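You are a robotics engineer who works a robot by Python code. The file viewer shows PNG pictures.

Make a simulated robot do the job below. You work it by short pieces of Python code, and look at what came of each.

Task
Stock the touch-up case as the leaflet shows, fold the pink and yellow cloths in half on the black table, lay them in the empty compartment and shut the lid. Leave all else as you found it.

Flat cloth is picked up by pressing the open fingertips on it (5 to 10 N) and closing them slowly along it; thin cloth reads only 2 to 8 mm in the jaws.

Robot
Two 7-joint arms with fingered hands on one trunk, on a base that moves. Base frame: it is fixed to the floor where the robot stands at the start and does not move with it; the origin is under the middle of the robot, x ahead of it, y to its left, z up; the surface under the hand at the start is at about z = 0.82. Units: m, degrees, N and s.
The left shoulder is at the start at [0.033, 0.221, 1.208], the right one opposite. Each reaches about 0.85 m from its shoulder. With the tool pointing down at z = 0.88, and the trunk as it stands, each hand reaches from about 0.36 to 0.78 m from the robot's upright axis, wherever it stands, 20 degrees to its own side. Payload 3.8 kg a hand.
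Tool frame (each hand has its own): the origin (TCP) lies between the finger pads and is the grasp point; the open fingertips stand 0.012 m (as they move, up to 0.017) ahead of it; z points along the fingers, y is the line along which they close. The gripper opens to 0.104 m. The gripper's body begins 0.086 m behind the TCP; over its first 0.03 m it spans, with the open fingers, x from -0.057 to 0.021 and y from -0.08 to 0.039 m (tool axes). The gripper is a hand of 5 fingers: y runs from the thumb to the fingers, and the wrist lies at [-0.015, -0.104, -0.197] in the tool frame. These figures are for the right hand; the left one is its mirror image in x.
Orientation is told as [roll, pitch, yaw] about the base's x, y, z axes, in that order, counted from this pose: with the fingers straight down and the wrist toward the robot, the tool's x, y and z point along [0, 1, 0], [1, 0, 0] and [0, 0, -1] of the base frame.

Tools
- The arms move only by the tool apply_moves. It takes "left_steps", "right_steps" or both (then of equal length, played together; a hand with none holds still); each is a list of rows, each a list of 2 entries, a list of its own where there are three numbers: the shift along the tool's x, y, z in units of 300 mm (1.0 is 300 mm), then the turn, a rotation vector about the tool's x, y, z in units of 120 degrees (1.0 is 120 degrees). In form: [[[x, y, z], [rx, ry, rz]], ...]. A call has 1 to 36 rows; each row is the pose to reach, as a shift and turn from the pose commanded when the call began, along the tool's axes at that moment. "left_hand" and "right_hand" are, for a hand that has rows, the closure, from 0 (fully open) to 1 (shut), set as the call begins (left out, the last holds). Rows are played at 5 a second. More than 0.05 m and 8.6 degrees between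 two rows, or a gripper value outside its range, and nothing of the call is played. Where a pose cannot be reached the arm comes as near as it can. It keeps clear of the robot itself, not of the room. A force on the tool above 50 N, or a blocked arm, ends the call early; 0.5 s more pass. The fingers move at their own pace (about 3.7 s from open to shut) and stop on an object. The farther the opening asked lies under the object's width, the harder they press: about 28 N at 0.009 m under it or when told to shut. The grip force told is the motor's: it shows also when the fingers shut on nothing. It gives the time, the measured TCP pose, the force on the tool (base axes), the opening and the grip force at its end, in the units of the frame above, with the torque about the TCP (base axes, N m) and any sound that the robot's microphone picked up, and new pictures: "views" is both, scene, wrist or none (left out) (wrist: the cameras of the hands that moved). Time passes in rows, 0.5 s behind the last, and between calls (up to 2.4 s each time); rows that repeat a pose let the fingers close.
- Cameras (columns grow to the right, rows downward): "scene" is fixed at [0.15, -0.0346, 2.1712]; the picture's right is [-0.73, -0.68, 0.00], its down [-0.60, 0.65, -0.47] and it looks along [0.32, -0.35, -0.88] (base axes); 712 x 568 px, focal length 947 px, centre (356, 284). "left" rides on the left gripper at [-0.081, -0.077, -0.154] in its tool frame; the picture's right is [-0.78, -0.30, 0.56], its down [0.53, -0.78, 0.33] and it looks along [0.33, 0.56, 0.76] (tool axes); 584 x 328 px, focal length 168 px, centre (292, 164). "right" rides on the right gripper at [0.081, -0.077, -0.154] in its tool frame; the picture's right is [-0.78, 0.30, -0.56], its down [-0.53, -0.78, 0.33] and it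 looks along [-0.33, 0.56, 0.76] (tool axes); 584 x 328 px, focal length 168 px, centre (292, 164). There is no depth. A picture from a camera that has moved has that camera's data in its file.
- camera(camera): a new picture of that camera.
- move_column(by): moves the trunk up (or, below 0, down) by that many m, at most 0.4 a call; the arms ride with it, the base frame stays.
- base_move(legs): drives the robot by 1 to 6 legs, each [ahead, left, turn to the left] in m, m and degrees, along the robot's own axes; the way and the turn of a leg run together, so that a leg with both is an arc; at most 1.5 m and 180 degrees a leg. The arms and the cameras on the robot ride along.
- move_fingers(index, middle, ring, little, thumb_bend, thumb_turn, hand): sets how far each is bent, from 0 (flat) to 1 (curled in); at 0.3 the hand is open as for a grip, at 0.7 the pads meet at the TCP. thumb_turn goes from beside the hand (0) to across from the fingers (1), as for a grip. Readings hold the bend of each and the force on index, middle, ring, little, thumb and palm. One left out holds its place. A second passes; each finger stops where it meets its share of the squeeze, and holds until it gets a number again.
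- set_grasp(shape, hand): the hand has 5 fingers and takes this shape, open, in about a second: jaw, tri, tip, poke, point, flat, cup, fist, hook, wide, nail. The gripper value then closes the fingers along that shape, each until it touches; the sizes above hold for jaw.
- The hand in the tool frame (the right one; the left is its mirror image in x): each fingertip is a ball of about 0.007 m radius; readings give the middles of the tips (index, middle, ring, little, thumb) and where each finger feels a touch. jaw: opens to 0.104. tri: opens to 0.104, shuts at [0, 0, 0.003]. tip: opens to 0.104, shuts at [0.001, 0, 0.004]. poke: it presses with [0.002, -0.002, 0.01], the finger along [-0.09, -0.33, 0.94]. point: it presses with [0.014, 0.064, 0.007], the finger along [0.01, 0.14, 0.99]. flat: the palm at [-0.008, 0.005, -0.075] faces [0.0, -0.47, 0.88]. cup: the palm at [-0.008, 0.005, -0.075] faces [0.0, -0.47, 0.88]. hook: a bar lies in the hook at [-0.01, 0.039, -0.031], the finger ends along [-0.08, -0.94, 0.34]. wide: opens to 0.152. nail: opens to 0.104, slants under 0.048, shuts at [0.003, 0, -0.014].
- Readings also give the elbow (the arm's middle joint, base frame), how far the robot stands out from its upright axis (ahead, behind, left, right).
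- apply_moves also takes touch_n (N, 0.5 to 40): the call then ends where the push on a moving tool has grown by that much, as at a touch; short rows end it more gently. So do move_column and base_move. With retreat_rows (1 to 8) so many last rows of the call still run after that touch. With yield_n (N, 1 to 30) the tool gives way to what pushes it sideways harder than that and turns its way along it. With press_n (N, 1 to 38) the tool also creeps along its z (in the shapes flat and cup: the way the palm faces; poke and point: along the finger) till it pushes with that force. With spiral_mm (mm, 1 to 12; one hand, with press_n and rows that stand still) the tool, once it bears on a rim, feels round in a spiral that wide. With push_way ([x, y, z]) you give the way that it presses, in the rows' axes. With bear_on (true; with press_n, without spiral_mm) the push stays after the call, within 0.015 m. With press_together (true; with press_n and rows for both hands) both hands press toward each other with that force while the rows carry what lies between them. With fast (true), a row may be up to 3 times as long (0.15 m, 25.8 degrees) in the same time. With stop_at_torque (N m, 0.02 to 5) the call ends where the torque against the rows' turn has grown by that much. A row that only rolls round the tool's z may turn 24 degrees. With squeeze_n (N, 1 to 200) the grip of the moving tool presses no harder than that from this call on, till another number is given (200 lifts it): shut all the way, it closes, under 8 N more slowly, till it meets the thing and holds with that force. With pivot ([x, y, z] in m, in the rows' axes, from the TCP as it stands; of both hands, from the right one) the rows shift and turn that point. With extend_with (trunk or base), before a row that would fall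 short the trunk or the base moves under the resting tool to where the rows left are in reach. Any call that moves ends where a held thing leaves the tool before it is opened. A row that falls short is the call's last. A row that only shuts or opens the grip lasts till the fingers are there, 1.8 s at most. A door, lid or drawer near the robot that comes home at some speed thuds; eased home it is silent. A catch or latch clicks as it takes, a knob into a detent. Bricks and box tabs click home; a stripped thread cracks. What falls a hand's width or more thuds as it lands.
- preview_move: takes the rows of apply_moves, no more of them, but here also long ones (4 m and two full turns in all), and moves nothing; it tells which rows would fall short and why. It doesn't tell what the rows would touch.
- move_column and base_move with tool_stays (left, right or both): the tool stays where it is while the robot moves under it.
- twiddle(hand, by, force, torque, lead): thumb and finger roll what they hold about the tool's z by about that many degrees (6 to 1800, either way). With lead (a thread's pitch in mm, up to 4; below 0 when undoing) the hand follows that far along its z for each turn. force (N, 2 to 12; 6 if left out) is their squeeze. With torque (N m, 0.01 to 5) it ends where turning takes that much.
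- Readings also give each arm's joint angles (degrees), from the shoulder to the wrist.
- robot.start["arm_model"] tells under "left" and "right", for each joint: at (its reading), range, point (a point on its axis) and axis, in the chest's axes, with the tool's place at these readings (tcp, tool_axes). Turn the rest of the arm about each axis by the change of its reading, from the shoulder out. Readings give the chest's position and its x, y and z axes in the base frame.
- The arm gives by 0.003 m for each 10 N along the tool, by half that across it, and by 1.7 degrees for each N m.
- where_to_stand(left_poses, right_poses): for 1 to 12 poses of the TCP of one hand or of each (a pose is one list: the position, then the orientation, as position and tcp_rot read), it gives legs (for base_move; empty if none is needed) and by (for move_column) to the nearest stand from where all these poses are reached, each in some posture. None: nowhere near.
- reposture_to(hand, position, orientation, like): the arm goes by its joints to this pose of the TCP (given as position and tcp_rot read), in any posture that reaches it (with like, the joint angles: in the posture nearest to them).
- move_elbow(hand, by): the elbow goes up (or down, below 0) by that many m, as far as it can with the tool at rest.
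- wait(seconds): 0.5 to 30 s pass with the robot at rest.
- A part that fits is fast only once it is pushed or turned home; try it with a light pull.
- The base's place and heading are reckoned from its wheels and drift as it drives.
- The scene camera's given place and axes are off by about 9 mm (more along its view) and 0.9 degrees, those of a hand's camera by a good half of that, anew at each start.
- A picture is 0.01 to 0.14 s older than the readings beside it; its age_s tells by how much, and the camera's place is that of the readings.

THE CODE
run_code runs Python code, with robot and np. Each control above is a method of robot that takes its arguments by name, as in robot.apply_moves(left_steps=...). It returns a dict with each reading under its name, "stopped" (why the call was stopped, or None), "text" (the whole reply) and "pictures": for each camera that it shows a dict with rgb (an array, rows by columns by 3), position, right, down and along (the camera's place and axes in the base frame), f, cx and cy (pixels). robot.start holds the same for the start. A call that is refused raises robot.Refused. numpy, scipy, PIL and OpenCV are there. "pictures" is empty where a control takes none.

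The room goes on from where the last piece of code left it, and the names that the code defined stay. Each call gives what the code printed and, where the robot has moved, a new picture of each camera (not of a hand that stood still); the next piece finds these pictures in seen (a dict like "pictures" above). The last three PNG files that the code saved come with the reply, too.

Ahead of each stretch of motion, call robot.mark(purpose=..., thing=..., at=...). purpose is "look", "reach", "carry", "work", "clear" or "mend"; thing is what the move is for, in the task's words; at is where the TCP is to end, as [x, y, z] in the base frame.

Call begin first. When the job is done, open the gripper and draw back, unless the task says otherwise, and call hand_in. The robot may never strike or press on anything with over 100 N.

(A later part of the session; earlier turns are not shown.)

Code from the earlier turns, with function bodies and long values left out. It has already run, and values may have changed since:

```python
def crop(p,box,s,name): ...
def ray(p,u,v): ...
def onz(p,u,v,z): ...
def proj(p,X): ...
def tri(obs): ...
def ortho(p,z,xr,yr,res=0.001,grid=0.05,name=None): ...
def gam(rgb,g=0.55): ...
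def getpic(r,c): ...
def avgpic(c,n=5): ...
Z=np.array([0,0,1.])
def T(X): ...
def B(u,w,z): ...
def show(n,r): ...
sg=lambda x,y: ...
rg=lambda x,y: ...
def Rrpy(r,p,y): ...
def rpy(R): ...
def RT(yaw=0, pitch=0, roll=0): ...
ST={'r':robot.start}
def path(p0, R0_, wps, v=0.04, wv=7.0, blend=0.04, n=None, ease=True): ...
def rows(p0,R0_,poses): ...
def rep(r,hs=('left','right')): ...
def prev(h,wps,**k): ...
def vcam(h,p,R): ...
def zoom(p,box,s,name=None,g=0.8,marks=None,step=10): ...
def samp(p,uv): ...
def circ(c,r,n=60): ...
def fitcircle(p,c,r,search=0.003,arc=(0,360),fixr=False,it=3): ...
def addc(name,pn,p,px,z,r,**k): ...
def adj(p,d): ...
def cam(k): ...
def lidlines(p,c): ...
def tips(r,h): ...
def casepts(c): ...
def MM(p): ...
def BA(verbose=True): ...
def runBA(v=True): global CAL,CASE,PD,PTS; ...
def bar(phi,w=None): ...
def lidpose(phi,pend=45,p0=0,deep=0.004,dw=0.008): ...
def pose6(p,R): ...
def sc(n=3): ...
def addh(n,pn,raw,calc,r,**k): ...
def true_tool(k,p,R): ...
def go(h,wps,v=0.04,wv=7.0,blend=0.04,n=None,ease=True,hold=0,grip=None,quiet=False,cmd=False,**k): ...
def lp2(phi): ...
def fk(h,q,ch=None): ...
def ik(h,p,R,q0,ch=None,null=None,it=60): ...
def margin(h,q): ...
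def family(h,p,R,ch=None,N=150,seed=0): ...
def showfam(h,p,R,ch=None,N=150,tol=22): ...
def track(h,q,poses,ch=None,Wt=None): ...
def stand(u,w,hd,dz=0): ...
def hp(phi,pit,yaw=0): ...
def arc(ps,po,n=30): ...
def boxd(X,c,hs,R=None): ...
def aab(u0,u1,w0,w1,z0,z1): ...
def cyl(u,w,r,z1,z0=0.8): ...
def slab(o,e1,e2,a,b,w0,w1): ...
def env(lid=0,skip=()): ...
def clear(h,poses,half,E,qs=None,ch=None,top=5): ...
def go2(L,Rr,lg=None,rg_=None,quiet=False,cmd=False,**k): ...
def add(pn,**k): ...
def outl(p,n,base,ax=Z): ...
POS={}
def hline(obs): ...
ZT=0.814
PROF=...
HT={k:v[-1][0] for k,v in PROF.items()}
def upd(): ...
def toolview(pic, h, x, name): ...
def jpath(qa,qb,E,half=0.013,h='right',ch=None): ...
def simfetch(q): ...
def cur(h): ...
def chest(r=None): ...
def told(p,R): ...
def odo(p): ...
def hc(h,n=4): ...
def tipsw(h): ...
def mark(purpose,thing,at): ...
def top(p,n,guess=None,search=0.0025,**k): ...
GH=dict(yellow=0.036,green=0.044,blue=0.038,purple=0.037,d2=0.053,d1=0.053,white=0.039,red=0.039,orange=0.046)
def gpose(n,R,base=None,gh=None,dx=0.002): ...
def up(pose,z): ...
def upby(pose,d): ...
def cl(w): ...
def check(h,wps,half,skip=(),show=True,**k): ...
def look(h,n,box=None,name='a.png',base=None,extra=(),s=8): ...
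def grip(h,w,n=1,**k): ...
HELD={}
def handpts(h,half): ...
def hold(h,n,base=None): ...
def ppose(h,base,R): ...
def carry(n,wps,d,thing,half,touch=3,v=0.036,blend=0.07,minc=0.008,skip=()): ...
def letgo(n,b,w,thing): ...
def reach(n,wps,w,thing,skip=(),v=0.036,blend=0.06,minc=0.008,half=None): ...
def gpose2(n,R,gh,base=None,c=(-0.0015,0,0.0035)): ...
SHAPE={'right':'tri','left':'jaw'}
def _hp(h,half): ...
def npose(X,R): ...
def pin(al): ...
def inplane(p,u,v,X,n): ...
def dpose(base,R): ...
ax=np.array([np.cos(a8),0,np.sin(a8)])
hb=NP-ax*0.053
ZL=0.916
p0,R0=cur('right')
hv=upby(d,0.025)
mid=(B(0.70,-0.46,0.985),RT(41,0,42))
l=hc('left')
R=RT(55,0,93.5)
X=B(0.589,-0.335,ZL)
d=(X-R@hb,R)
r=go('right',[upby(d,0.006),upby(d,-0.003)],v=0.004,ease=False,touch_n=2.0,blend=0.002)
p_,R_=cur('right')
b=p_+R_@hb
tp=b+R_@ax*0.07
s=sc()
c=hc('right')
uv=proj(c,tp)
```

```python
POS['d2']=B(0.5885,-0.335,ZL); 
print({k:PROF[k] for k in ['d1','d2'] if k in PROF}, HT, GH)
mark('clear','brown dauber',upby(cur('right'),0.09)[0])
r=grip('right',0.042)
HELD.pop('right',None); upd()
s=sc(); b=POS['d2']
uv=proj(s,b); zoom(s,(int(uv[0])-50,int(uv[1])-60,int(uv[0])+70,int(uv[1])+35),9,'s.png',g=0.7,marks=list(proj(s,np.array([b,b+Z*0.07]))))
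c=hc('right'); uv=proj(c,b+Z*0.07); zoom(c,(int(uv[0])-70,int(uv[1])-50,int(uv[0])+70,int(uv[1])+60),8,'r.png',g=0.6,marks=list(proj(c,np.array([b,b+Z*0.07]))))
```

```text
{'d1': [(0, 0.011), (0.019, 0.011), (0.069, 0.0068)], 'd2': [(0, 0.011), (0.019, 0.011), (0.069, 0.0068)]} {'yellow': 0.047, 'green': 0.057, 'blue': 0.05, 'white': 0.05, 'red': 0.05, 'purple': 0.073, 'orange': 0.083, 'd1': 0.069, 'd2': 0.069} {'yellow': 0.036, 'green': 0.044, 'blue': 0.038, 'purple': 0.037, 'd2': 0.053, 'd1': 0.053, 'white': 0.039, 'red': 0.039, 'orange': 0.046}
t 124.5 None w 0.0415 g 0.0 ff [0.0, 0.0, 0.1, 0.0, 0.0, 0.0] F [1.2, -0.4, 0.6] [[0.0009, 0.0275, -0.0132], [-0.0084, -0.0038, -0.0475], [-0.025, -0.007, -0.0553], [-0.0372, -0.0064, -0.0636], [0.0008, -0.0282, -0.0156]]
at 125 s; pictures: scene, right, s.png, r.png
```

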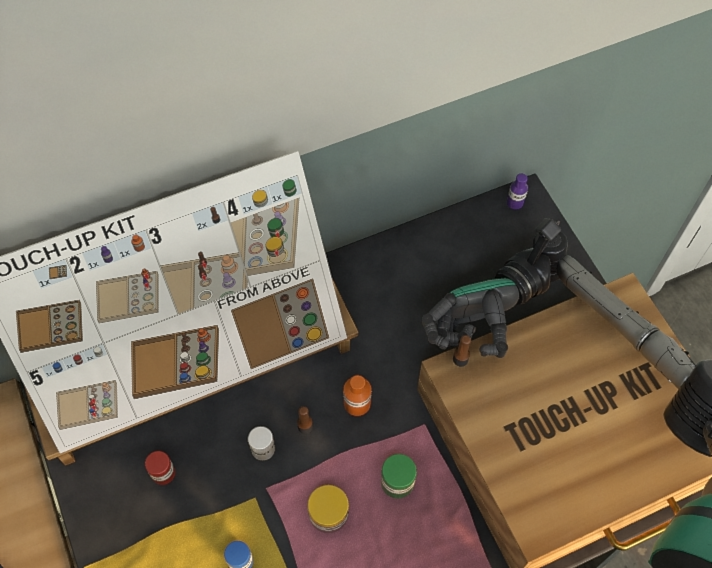

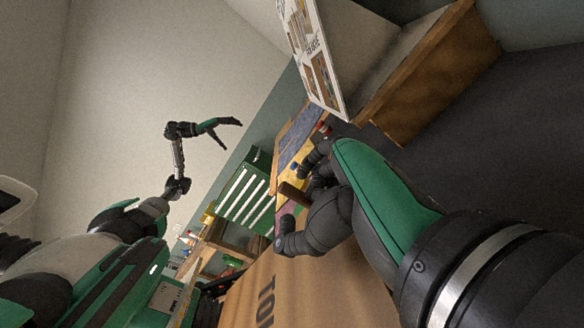

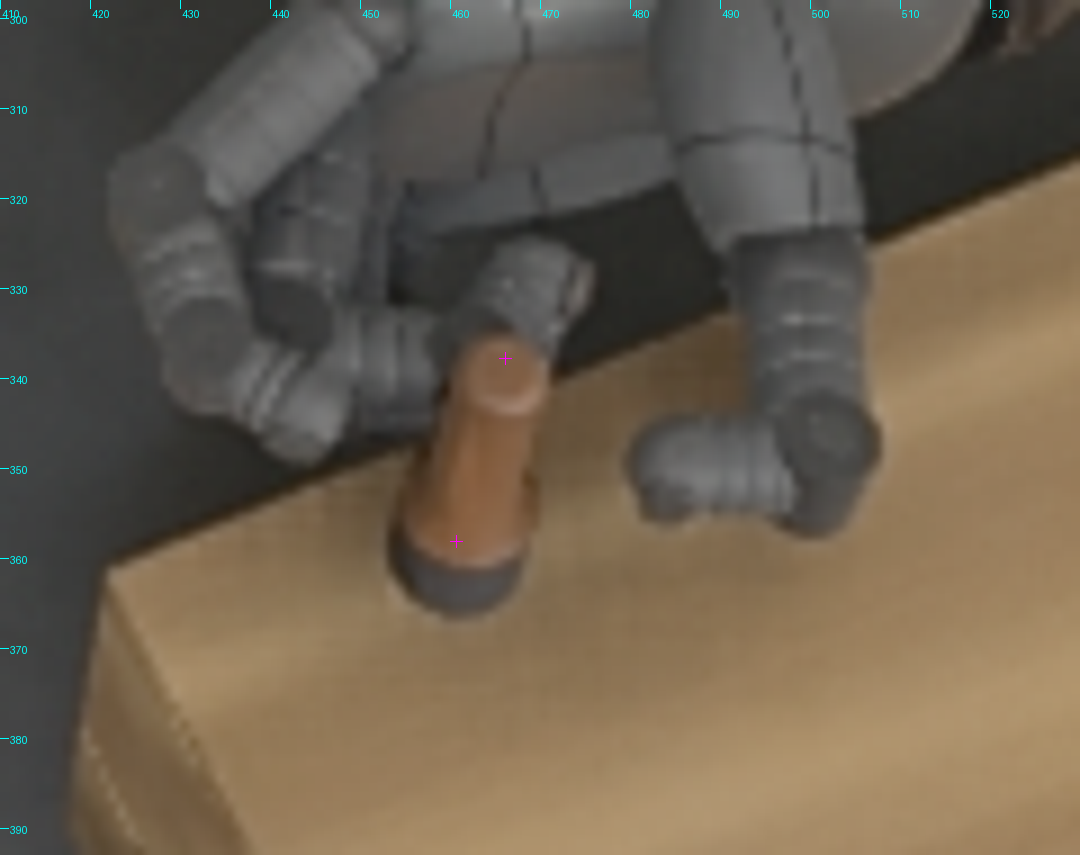

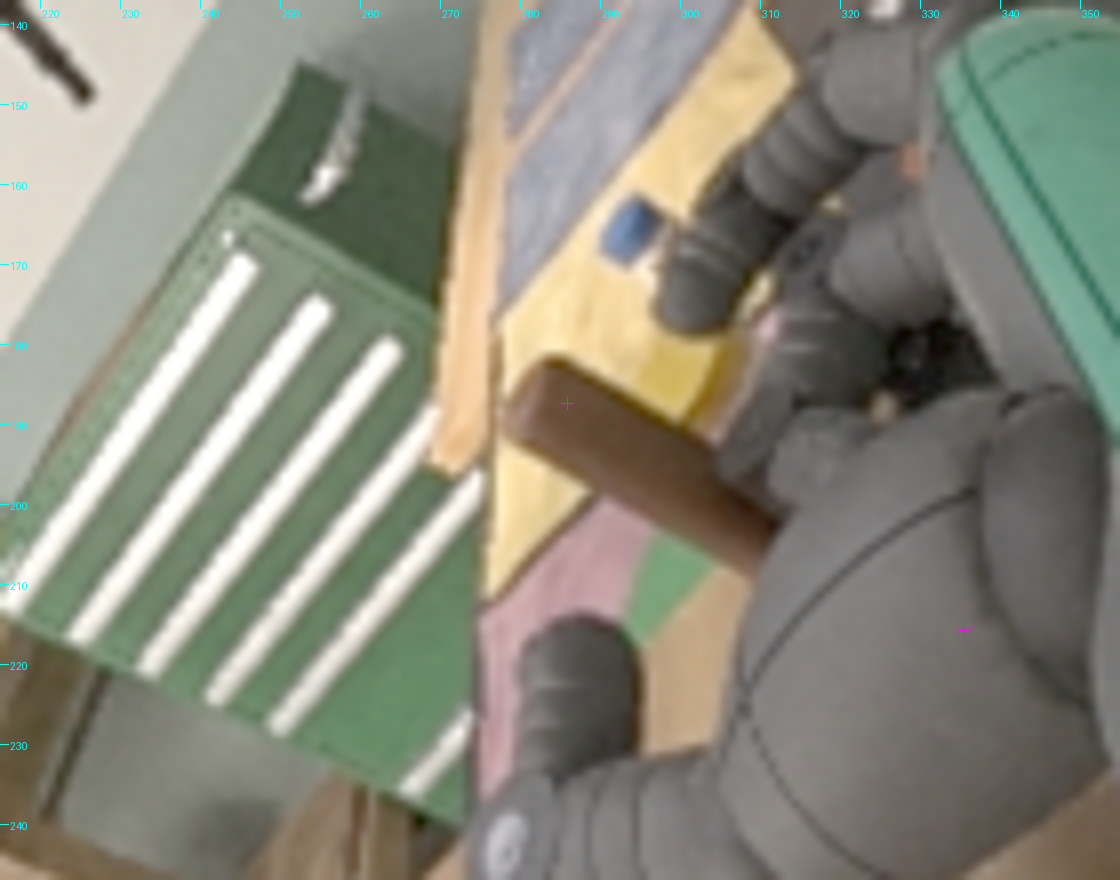

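```python
p_,R_=cur('right'); POS['d2']=B(0.587,-0.3335,ZL+0.001); upd()
Rg=RT(10,0,0); g=(POS['d2']+Z*0.05,Rg); hv=upby(g,0.055)
wps=[(p_-R_[:,2]*0.02+Z*0.012,RT(53,0,88)),(p_-R_[:,2]*0.03+Z*0.055,RT(42,0,62)),hv]
ok,c=check('right',wps,0.027,v=0.03,wv=7,blend=0.015)
ps=path(p_,R_,wps,v=0.03,wv=7,blend=0.015)
for i,pp in enumerate(ps[:8]): print(i,clear('right',[pp],0.027,{'d2':env(0)['d2']}))
```

```text
17 rows ['every row is in reach'] [('lid', (0.008, 0, 21)), ('d2', (0.008, 0, 20)), ('cB', (0.071, 0, 21)), ('div', (0.078, 0, 42))] q [-13. 116.  13. 128.  68. -53.  74.] minmarg 16.0 q6 96.0
0 [('d2', (0.008, 0, 20))]
1 [('d2', (0.013, 0, 24))]
2 [('d2', (0.014, 0, 24))]
3 [('d2', (0.019, 0, 24))]
4 [('d2', (0.023, 0, 24))]
5 [('d2', (0.025, 0, 24))]
6 [('d2', (0.028, 0, 24))]
7 [('d2', (0.03, 0, 24))]
at 125 s; pictures: scene
```

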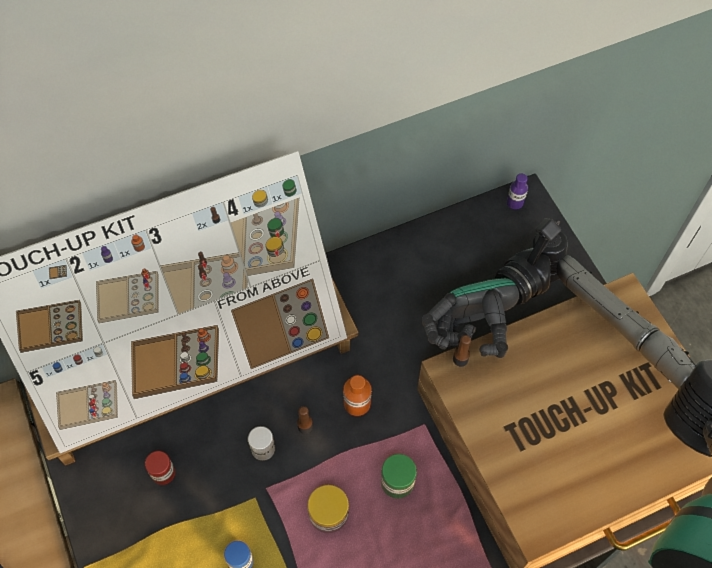

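```python
mark('clear','brown dauber',hv[0])
r=go('right',wps,v=0.03,wv=7,blend=0.015)
if not r['stopped']:
    mark('reach','brown dauber',g[0])
    r=robot.set_grasp(shape='tri',hand='right'); ST['r']=r; SHAPE['right']='tri'; print(r['right_fingertips'],r['right_width'])
    c=look('right','d2',s=8)
    s=sc(); b=POS['d2']
    uv=proj(s,b); zoom(s,(int(uv[0])-50,int(uv[1])-60,int(uv[0])+70,int(uv[1])+35),9,'s.png',g=0.7,marks=list(proj(s,np.array([b,b+Z*0.07]))))
```

```text
t 128.4 stopped: None
right T [ 0.5848 -0.3264  1.0222] rpy [-0.1, 0.2, -13.1] F [0.1, -0.4, 0.2] w 0.0418 g 0.0 elbow [ 0.34   -0.64    1.1289] q [33.8, 71.4, -21.5, 128.3, 51.7, -86.0, 54.6] ff [0.0, 0.1, 0.0, 0.0, 0.1, 0.0]
    right joints allow a turn about the tool's z of: [120.0, -220.0]
    robot x, y, heading: [-0.0419, -0.2273, -0.1]
    chest position: [-0.0498, -0.227, 1.2091]
[[0.0079, 0.057, 0.003], [-0.0101, 0.0529, 0.0035], [-0.0247, -0.0071, -0.0555], [-0.0373, -0.0074, -0.0627], [0.0025, -0.0584, 0.0013]] 0.0952
at 133 s; pictures: scene, right, a.png, s.png
```

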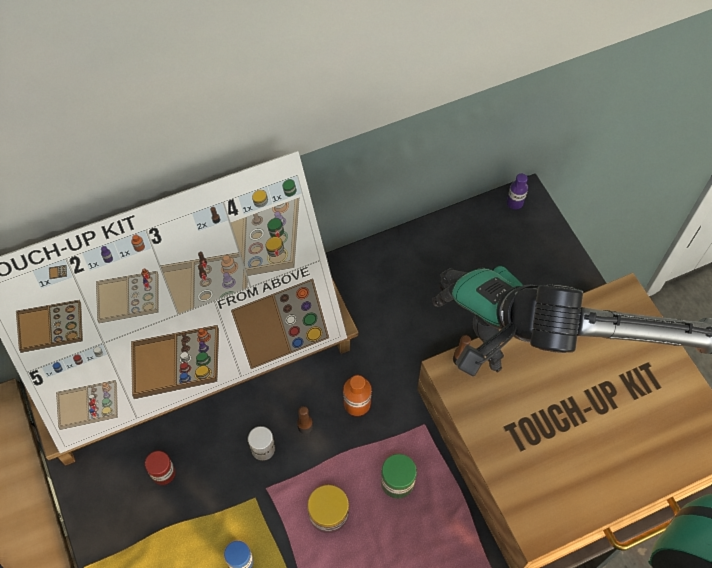

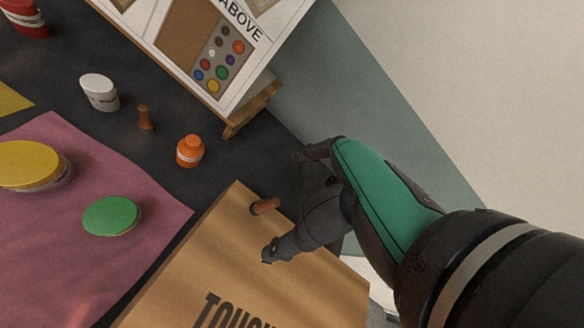

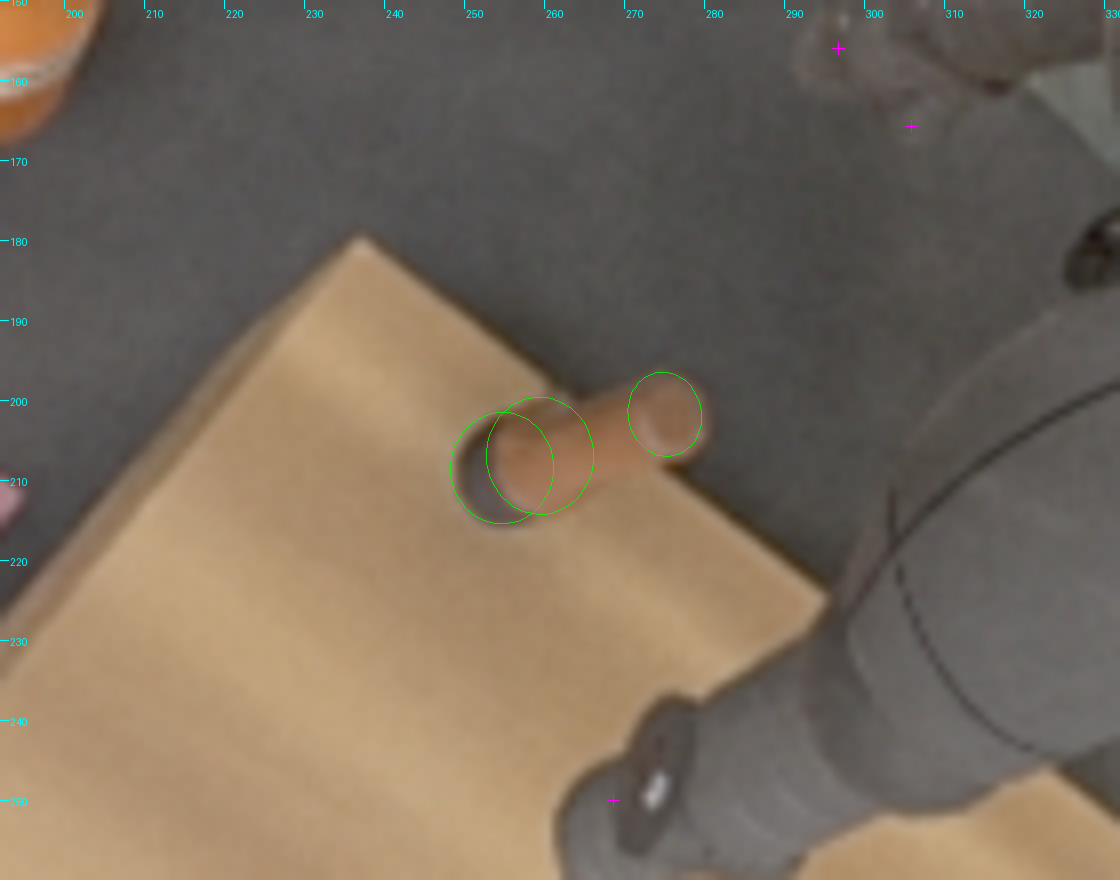

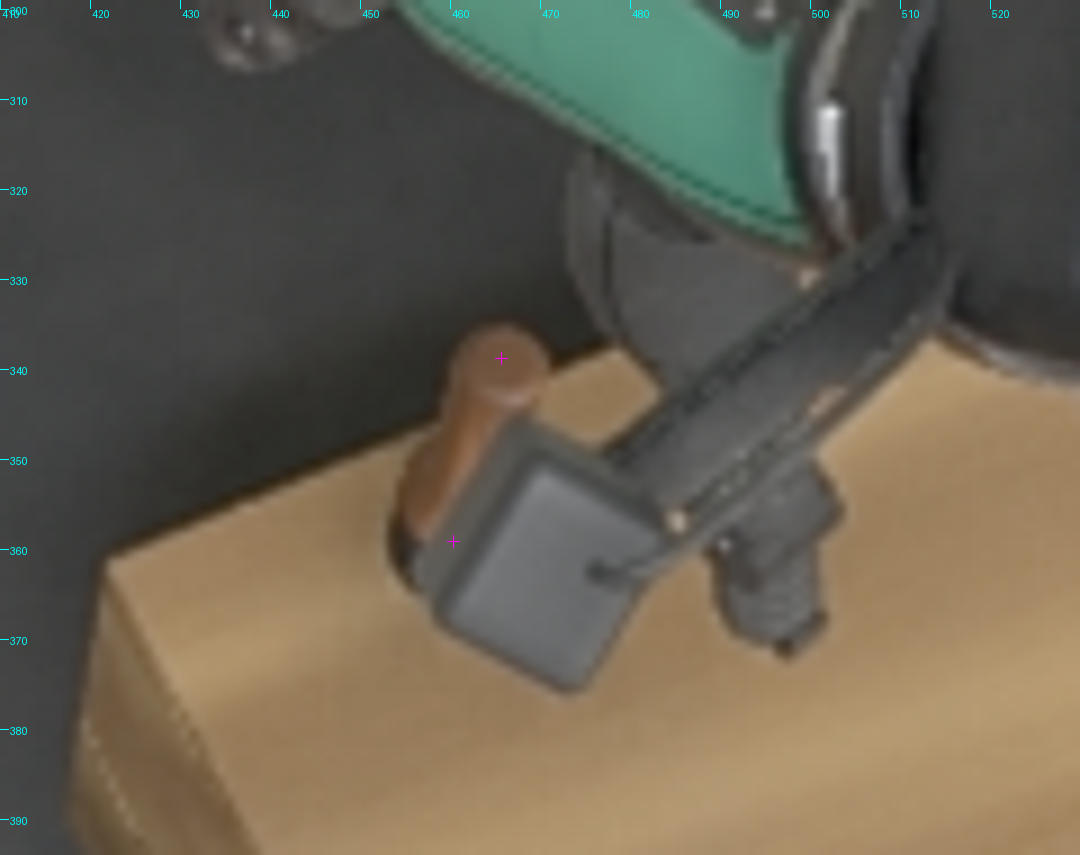

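```python
c=hc('right'); b,rr,e=top(c,'d2'); print(T(b),rr,e)
POS['d2']=POS['d2']*0.5+b*0.5; upd()
g=gpose2('d2',Rg,0.049,c=(-0.001,0.0012,0.003))
r=go('right',[g],v=0.012,grip=cl(0.03),hold=0)
print(r['right_fingertips'])
c=look('right','d2',s=8)
```

```text
[ 0.587  -0.3344  0.917 ] 0.0069831628241646985 0.0003342382889887918
t 139.2 stopped: None
right T [ 0.5841 -0.3268  0.969 ] rpy [0.0, 0.3, -13.1] F [-0.4, -0.1, 0.7] w 0.0298 g 0.2 elbow [ 0.3284 -0.6459  1.1229] q [26.2, 72.4, -23.8, 128.0, 45.5, -78.4, 57.4] ff [0.0, 0.0, 0.1, 0.0, 0.0, 0.1]
    right joints allow a turn about the tool's z of: [110.0, -220.0]
    robot x, y, heading: [-0.0419, -0.2273, -0.1]
    chest position: [-0.0498, -0.227, 1.2091]
[[0.0085, 0.0222, 0.0037], [-0.0088, 0.0207, 0.0036], [-0.0247, -0.0071, -0.0555], [-0.0373, -0.0074, -0.0627], [0.001, -0.0228, 0.0024]]
at 139 s; pictures: scene, right, a.png
```

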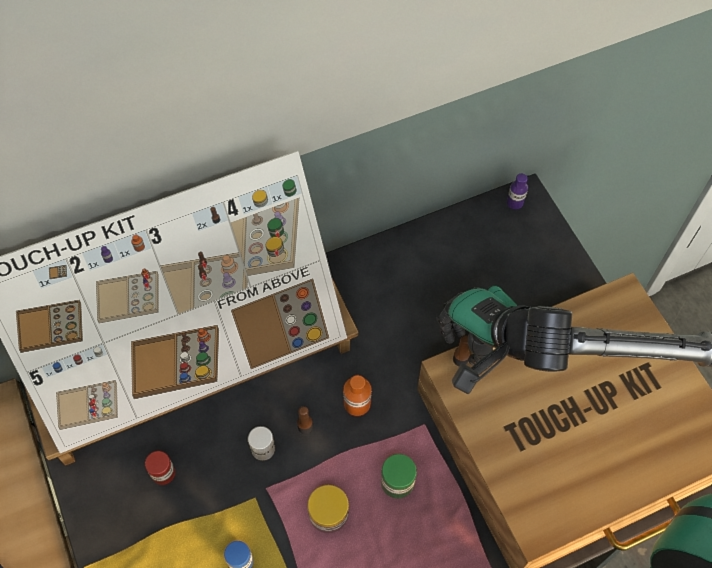

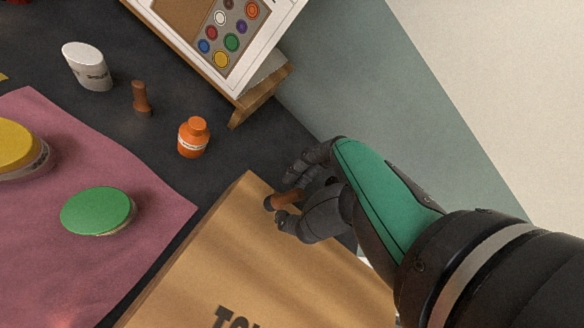

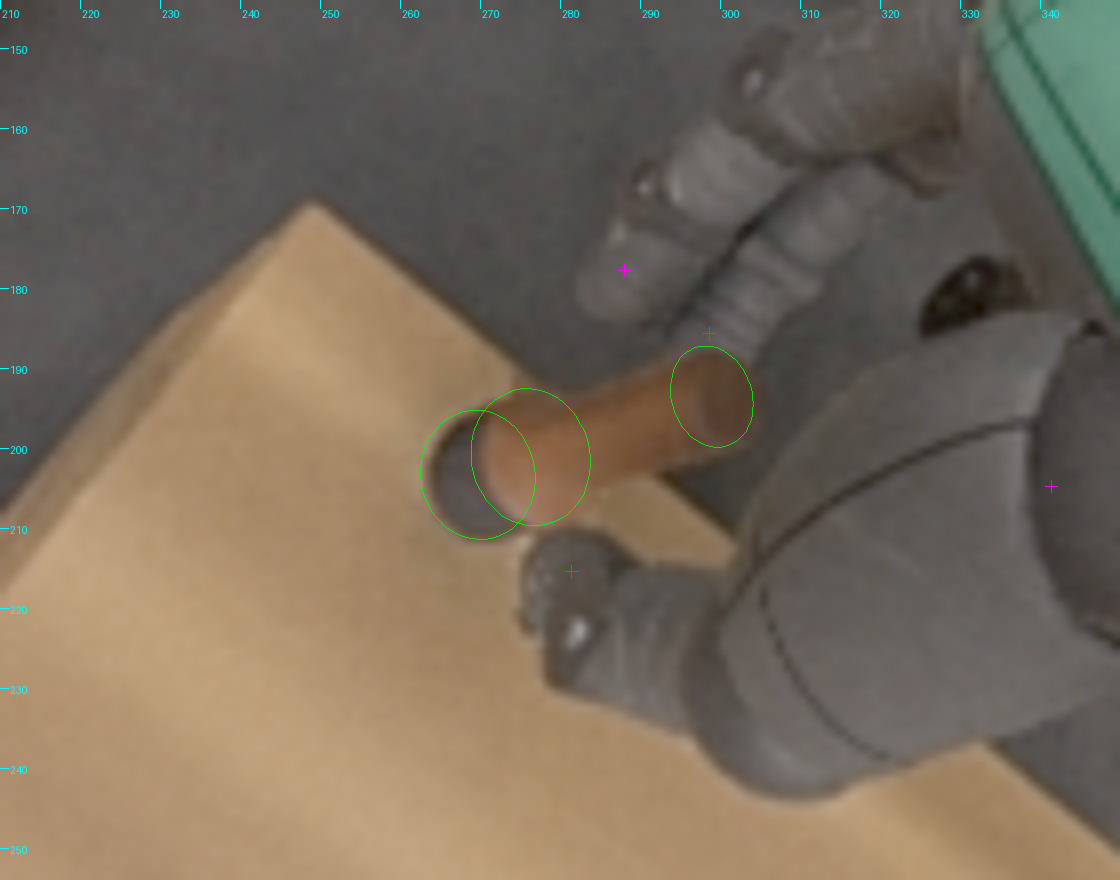

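```python
r=grip('right',0.0,n=2,squeeze_n=6); print(r['right_touch'])
c=look('right','d2',s=8)
```

```text
t 141.1 None w 0.005 g 5.8 ff [3.5, 3.1, 0.0, 0.1, 6.2, 0.0] F [-0.1, -0.2, 0.8] [[0.0094, 0.0093, 0.0045], [-0.0085, 0.0101, 0.0035], [-0.0256, -0.0074, -0.0605], [-0.0362, -0.0075, -0.0677], [-0.0002, -0.0116, 0.003]]
[[0.0049, 0.0052, 0.0035], [-0.0051, 0.0054, 0.0042], None, None, [0.0001, -0.0057, 0.0028]]
at 141 s; pictures: scene, right, a.png
```

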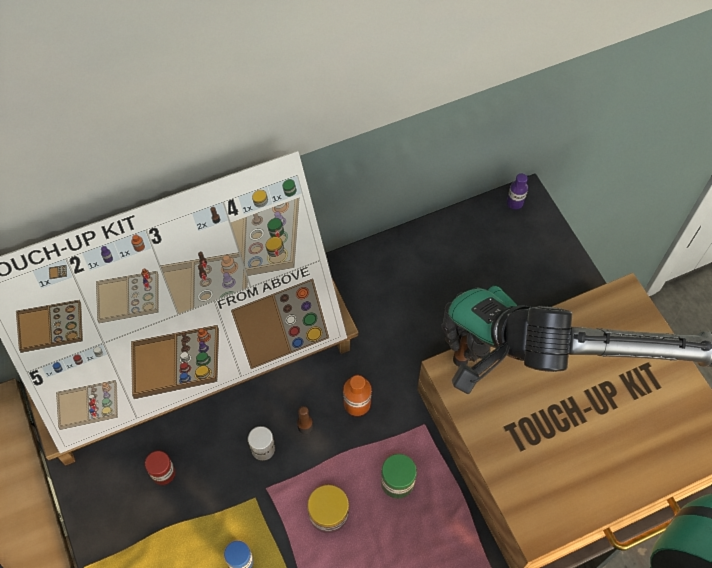

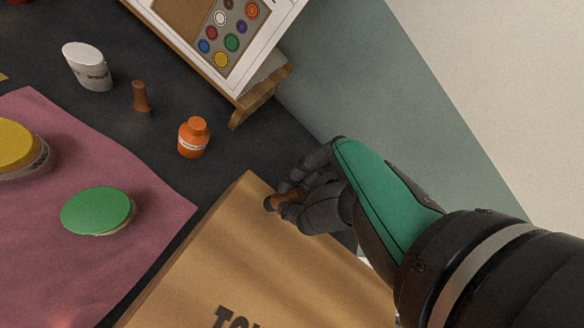

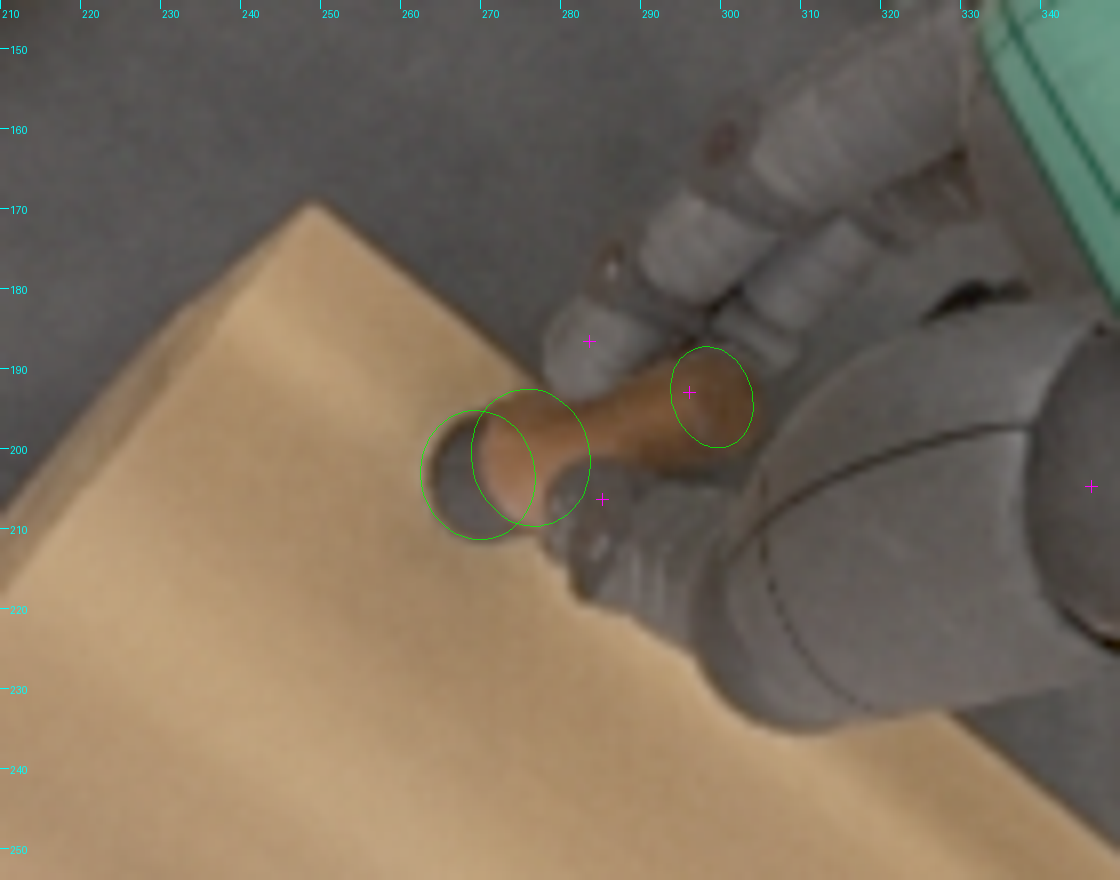

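```python
p_,R_=cur('right'); HELD['right']=('d2',np.array([0,0.001,p_[2]-ZL-0.001]),np.array([0,0,-1.0])); print(HELD)
Rd=RT(15,0,0); d=ppose('right',B(0.590,0.040,ZT+0.0008),Rd)
wps=[(p_+Z*0.025,R_),ppose('right',B(0.565,-0.15,0.945),RT(12,0,0)),ppose('right',B(0.58,0.03,0.90),Rd),upby(d,0.008)]
check('right',wps,0.012,skip=('d2','table'),v=0.032,blend=0.06)
```

```text
{'right': ('d2', array([0.    , 0.001 , 0.0521]), array([ 0.,  0., -1.]))}
17 rows ['every row is in reach'] [('lid', (0.014, 0, 55)), ('white', (0.037, 16, 21)), ('red', (0.041, 16, 1)), ('leaflet', (0.045, 15, 9))] q [ 62.   3. -64.  68.  18. -79.  64.] minmarg 13.0 q6 102.0
at 141 s; pictures: scene
```

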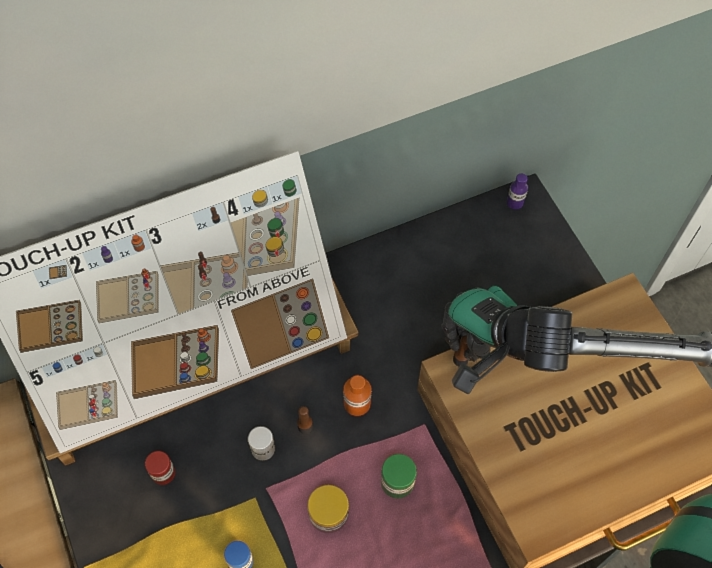

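```python
b=carry('d2',wps,d,'brown dauber',0.012,touch=2,v=0.032,blend=0.06)
print(ST['r']['right_touch'])
```

```text
17 rows ['every row is in reach'] [('lid', (0.014, 0, 55)), ('white', (0.037, 16, 21)), ('red', (0.041, 16, 1)), ('leaflet', (0.045, 15, 9))] q [ 62.   3. -64.  68.  18. -79.  64.] minmarg 13.0 q6 102.0
t 145.0 stopped: None
right T [0.5855 0.0461 0.8753] rpy [0.0, -0.2, -7.5] F [0.3, -0.1, 0.4] w 0.005 g 6.6 elbow [ 0.3891 -0.3095  1.05  ] q [59.7, 2.8, -61.3, 68.3, 15.1, -79.1, 61.7] ff [3.3, 3.0, 0.1, 0.1, 6.2, 0.0]
    right joints allow a turn about the tool's z of: [50.0, -100.0]
    robot x, y, heading: [-0.0419, -0.2273, -0.1]
    chest position: [-0.0498, -0.227, 1.2095]
t 146.6 stopped: stopped in row 5 (right hand): the force on the tool changed by as much as was asked; the commanded pose now lies on the row's line, as far along as the tool got
right T [0.5873 0.046  0.8643] rpy [0.0, -0.2, -8.0] F [0.2, -0.3, 0.9] w 0.005 g 6.0 elbow [ 0.3863 -0.3086  1.047 ] q [59.0, 2.3, -61.5, 66.7, 14.3, -77.8, 62.3] ff [3.6, 3.2, 0.0, 0.1, 6.5, 0.1]
    right joints allow a turn about the tool's z of: [40.0, -90.0]
    robot x, y, heading: [-0.0418, -0.2273, -0.1]
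    chest position: [-0.0495, -0.227, 1.2095]
    stopped in row 5 (right hand): the force on the tool changed by as much as was asked; the commanded pose now lies on the row's line, as far along as the tool got
base at [0.5904 0.0398 0.8122]
[[0.0054, 0.0054, 0.0043], [-0.0055, 0.0051, 0.0042], None, None, [0.0006, -0.0063, 0.0029]]
at 147 s; pictures: scene, right, a.png
```

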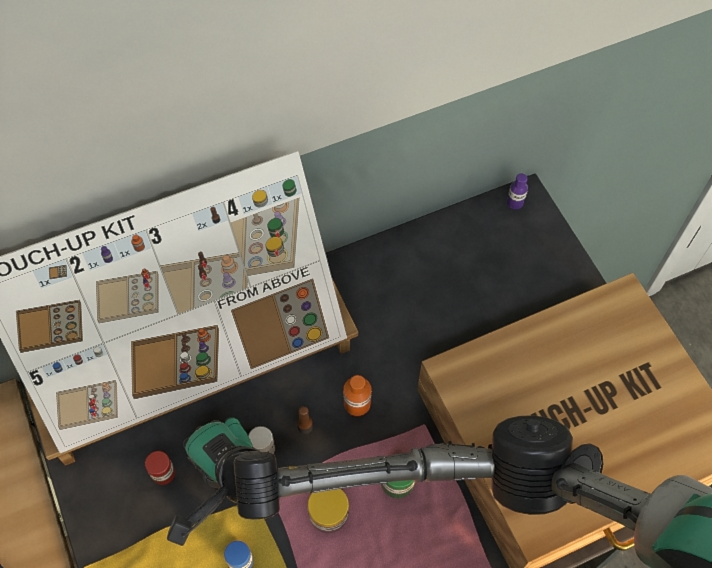

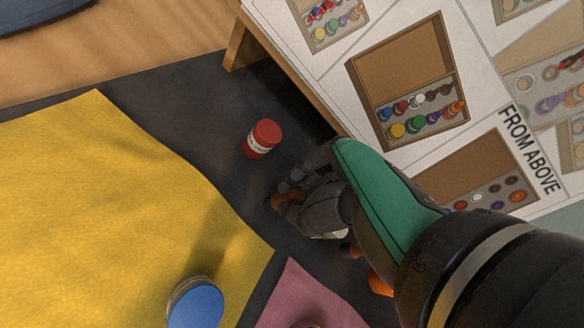

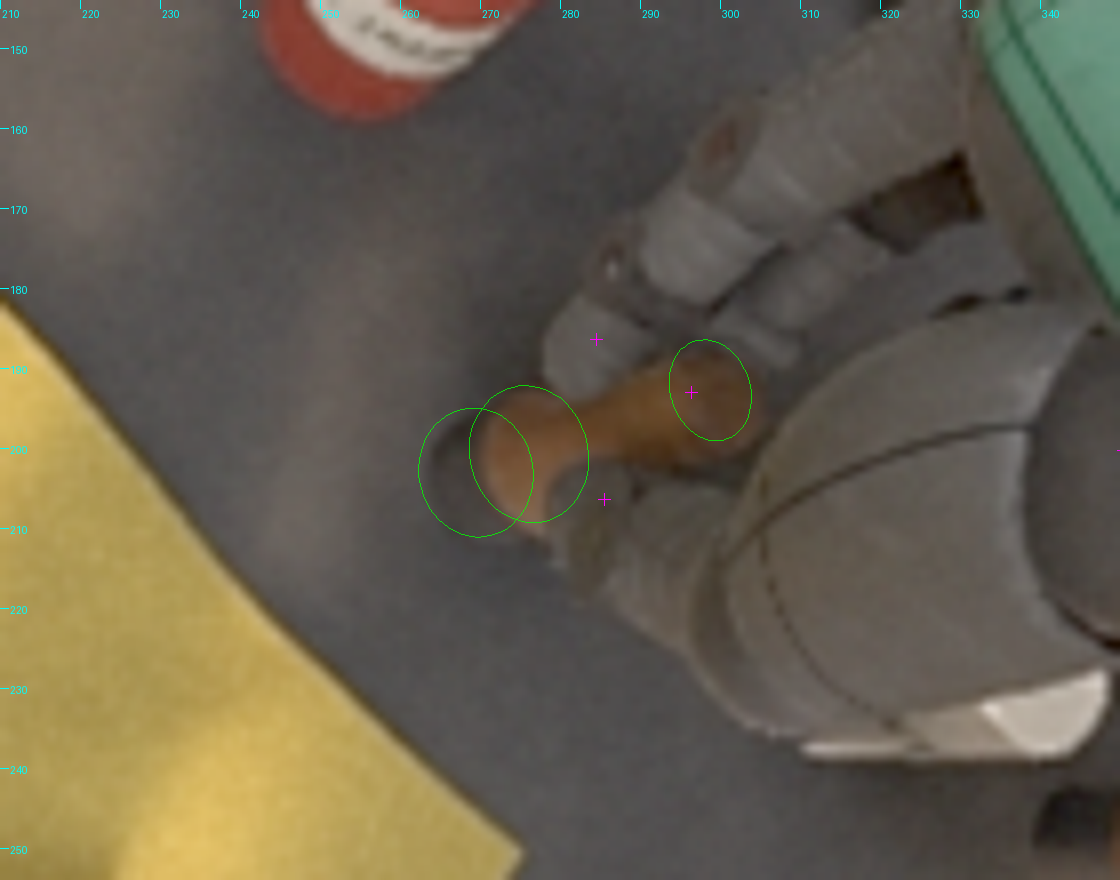

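```python
b[2]=ZT
letgo('d2',b,0.04,'brown dauber')
p_,R_=cur('right')
print(PROF['purple'])
for yaw,roll in [(-68,20),(-60,20),(-68,15),(-75,20)]:
    Rp=RT(yaw,0,roll); g=gpose2('purple',Rp,0.036,c=(0,0.001,0.0035)); hv=(g[0]-Rp[:,2]*0.02+Z*0.055,Rp)
    wps=[(p_+Z*0.07+B(-0.01,0,0),R_),(B(0.56,-0.15,0.99),RT(0,0,5)),(B(0.70,-0.48,0.99),RT(yaw*0.7,0,roll*0.8)),hv,g]
    print(yaw,roll); check('right',wps,0.032,skip=('purple',),v=0.04,blend=0.06)
    ps=path(p_,R_,wps[-2:],v=0.01); print(clear('right',[hv,upby(g,0.03),g],0.032,env(0)))
```

```text
t 148.5 None w 0.0378 g 0.0 ff [0.0, 0.0, 0.1, 0.1, 0.0, 0.0] F [0.2, 0.0, 0.4] [[0.0089, 0.0265, 0.0038], [-0.0088, 0.0269, 0.004], [-0.025, -0.0066, -0.0549], [-0.0358, -0.0087, -0.062], [0.0005, -0.0275, 0.0028]]
[(0, 0.014), (0.046, 0.014), (0.073, 0.0088)]
-68 20
25 rows ['every row is in reach'] [('wall', (0.011, 24, 0)), ('d2', (0.018, 0, 6)), ('table', (0.025, 24, 6)), ('red', (0.033, 0, 0))] q [ 48.  43. -22.  47.  11. -64.  91.] minmarg 9.0 q6 106.0
[('wall', (0.011, 2, 0)), ('purple', (0.012, 2, 27)), ('table', (0.025, 2, 6)), ('lid', (0.113, 2, 44)), ('cB', (0.158, 2, 42))]
-60 20
25 rows ['every row is in reach'] [('wall', (0.006, 24, 0)), ('d2', (0.018, 0, 6)), ('table', (0.025, 24, 6)), ('red', (0.033, 0, 0))] q [ 45.  46. -21.  50.  16. -60.  83.] minmarg 9.0 q6 106.0
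[('wall', (0.006, 1, 0)), ('purple', (0.012, 2, 27)), ('table', (0.025, 2, 6)), ('lid', (0.108, 2, 44)), ('cB', (0.155, 2, 42))]
-68 15
25 rows ['every row is in reach'] [('wall', (0.01, 24, 0)), ('d2', (0.018, 0, 6)), ('table', (0.025, 24, 6)), ('red', (0.033, 0, 0))] q [ 54.  40. -23.  40.   9. -66.  86.] minmarg 9.0 q6 106.0
[('wall', (0.01, 1, 0)), ('purple', (0.012, 2, 27)), ('table', (0.025, 2, 6)), ('lid', (0.129, 2, 44)), ('cB', (0.17, 2, 42))]
-75 20
25 rows ['every row is in reach'] [('wall', (0.015, 24, 0)), ('d2', (0.018, 0, 6)), ('table', (0.025, 24, 6)), ('red', (0.033, 0, 0))] q [ 51.  41. -23.  43.   7. -67.  97.] minmarg 9.0 q6 106.0
[('purple', (0.012, 2, 27)), ('wall', (0.015, 2, 0)), ('table', (0.025, 2, 6)), ('lid', (0.12, 2, 44)), ('cB', (0.161, 2, 40))]
at 149 s; pictures: scene, right
```

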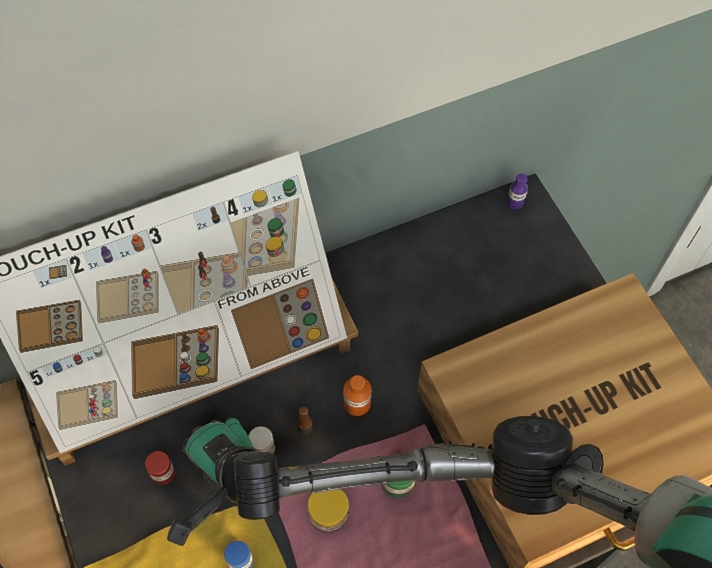

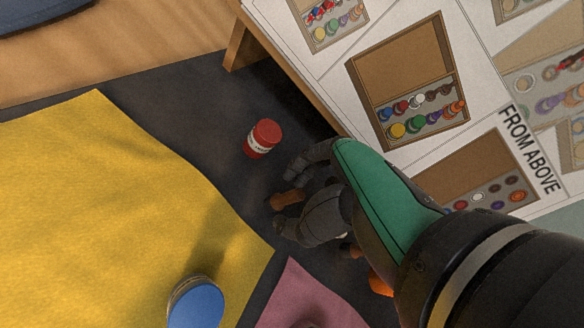

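```python
Rp=RT(-72,0,20); g=gpose2('purple',Rp,0.036,c=(0,0.001,0.0035)); hv=(g[0]-Rp[:,2]*0.02+Z*0.045,Rp)
best=None
for pit in [-15,15]:
    wps=[(p_+Z*0.06+B(-0.005,0,0),R_),(B(0.585,-0.15,0.975),RT(0,pit,12)),(B(0.72,-0.46,0.98),RT(-45,pit*0.5,18)),hv]
    print(pit); check('right',wps,0.032,skip=('purple',),v=0.04,blend=0.05)
```

```text
-15
22 rows ['every row is in reach'] [('wall', (0.019, 21, 0)), ('d2', (0.019, 0, 6)), ('red', (0.033, 0, 0)), ('leaflet', (0.038, 0, 9))] q [ 48.  45. -17.  57.   9. -76.  91.] minmarg 14.0 q6 101.0
15
22 rows ['every row is in reach'] [('wall', (0.019, 21, 0)), ('d2', (0.019, 0, 6)), ('red', (0.033, 0, 0)), ('leaflet', (0.038, 0, 9))] q [ 50.  49. -25.  57.  15. -75.  94.] minmarg 20.0 q6 91.0
at 149 s; pictures: scene
```

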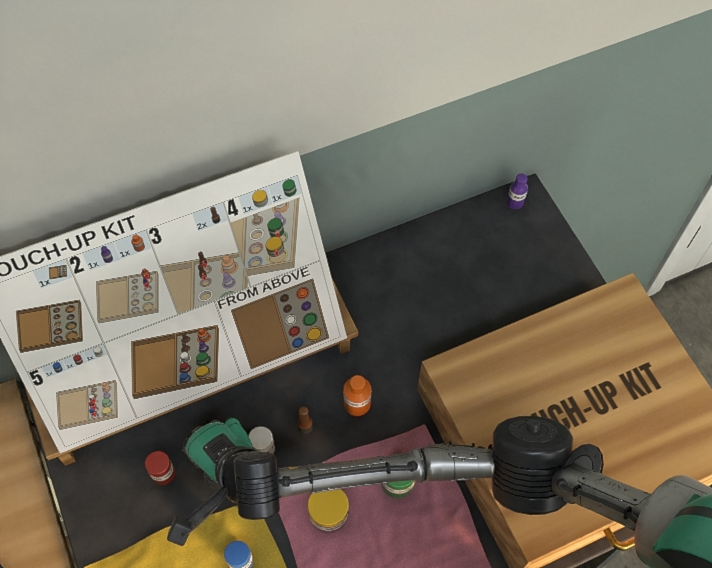

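```python
print(clear('right',path(p_,R_,wps,v=0.04,blend=0.05),0.032,env(0),top=6))
mark('reach','purple bottle',g[0]); r=go('right',wps,v=0.04,blend=0.05,grip=cl(0.048))
c=look('right','purple',s=8); print(r['right_fingertips'])
b,rr,e=top(c,'purple'); print(T(b),T(POS['purple']),rr,e)
```

```text
[('wall', (0.019, 21, 0)), ('d2', (0.019, 0, 6)), ('purple', (0.026, 20, 6)), ('red', (0.033, 0, 0)), ('leaflet', (0.038, 0, 9)), ('shelf', (0.039, 0, 9))]
t 153.4 stopped: None
right T [ 0.8306 -0.5751  0.9171] rpy [20.1, 0.1, -94.9] F [-0.1, 0.3, 1.0] w 0.0453 g 0.1 elbow [ 0.3948 -0.5516  1.0839] q [49.5, 49.4, -25.3, 57.6, 16.0, -75.3, 94.6] ff [0.0, 0.0, 0.0, 0.0, 0.0, 0.0]
    right joints allow a turn about the tool's z of: [30.0, -70.0]
    robot x, y, heading: [-0.0419, -0.2273, -0.1]
    chest position: [-0.05, -0.2272, 1.2097]
[[0.0085, 0.0306, 0.0047], [-0.0091, 0.0314, 0.0042], [-0.025, -0.0066, -0.0549], [-0.0358, -0.0087, -0.062], [0.0004, -0.032, 0.0025]]
[ 0.843  -0.5783  0.814 ] [ 0.8423 -0.5789  0.814 ] 0.008772346589697905 0.0002840766003548408
at 153 s; pictures: scene, right, a.png
```

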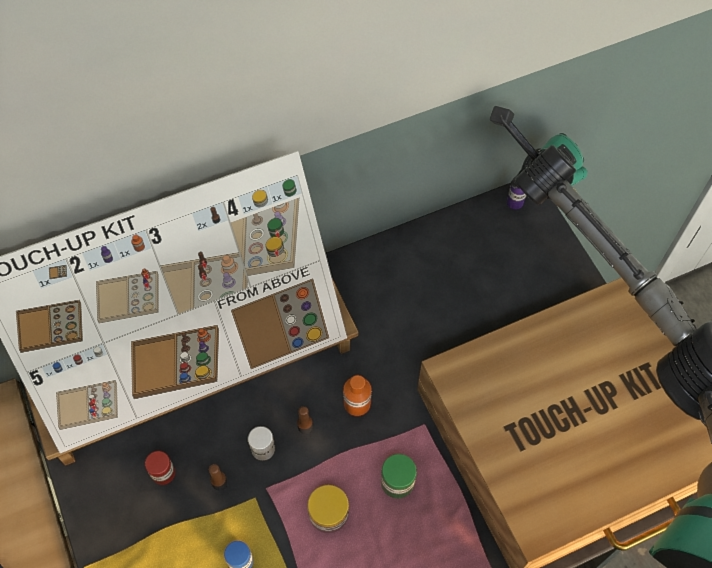

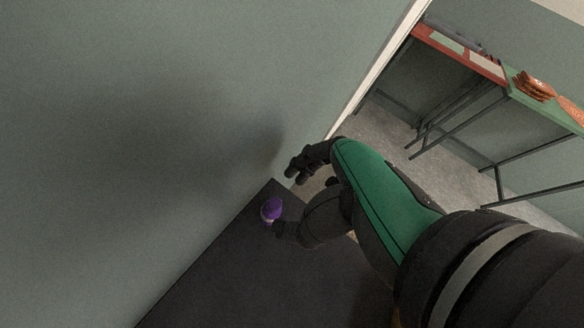

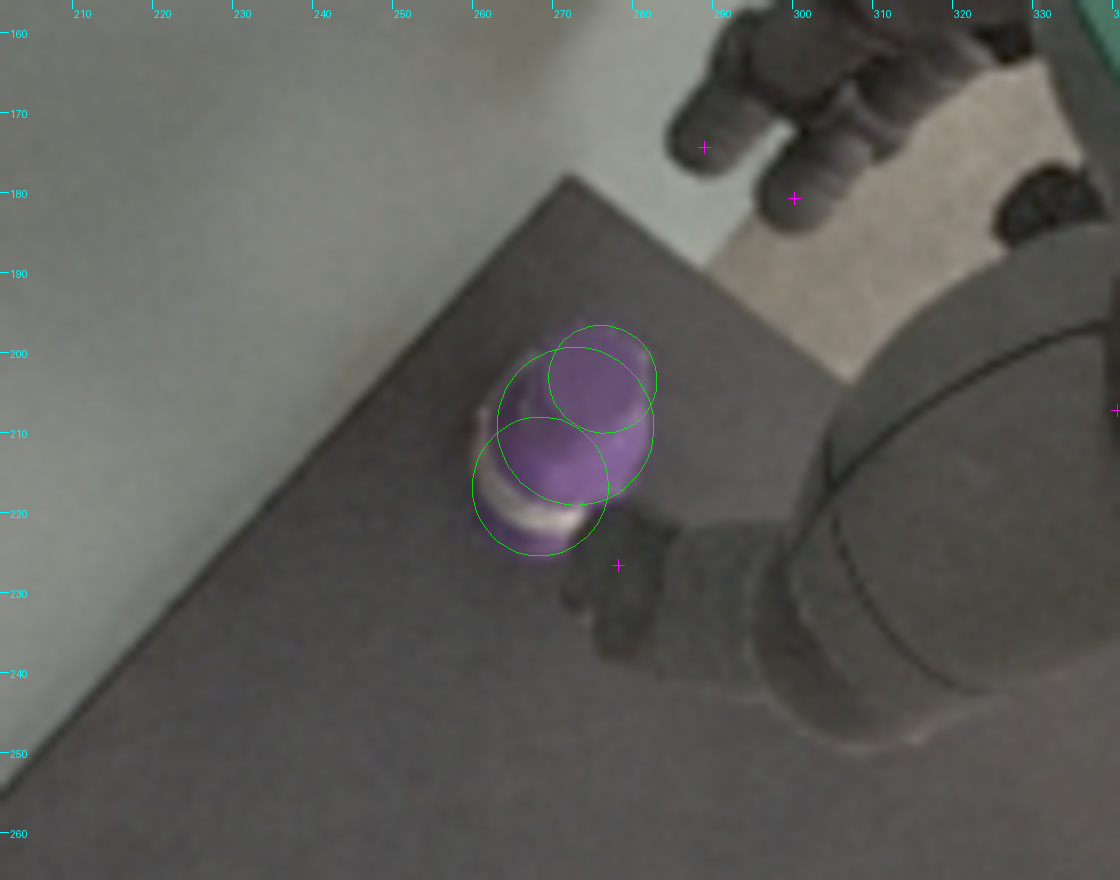

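```python
POS['purple']=b.copy(); upd()
g=gpose2('purple',Rp,0.035,c=(0,0.0005,0.0035))
r=go('right',[g],v=0.016,touch_n=5)
if not r['stopped']:
    r=grip('right',0.0,n=2,squeeze_n=8); print(r['right_touch'])
c=look('right','purple',s=8)
```

```text
t 156.4 stopped: None
right T [ 0.8398 -0.5719  0.8525] rpy [20.2, 0.0, -95.3] F [0.0, 0.2, 0.7] w 0.0453 g 0.1 elbow [ 0.4032 -0.5219  1.0719] q [51.0, 43.1, -27.2, 44.7, 11.6, -65.5, 96.8] ff [0.0, 0.0, 0.1, 0.0, 0.0, 0.0]
    right joints allow a turn about the tool's z of: [10.0, -60.0]
    robot x, y, heading: [-0.0419, -0.2273, -0.1]
    chest position: [-0.0497, -0.2272, 1.2097]
t 158.3 None w 0.0195 g 8.1 ff [4.7, 3.2, 0.0, 0.0, 8.0, 0.0] F [0.0, 0.1, 0.8] [[0.0087, 0.0158, 0.0037], [-0.0085, 0.017, 0.0041], [-0.0246, -0.0085, -0.0609], [-0.0363, -0.0085, -0.0673], [-0.0001, -0.0204, 0.0026]]
[[0.0072, 0.0118, 0.0039], [-0.0053, 0.0116, 0.0052], None, None, [-0.0005, -0.0143, 0.0031]]
at 158 s; pictures: scene, right, a.png
```

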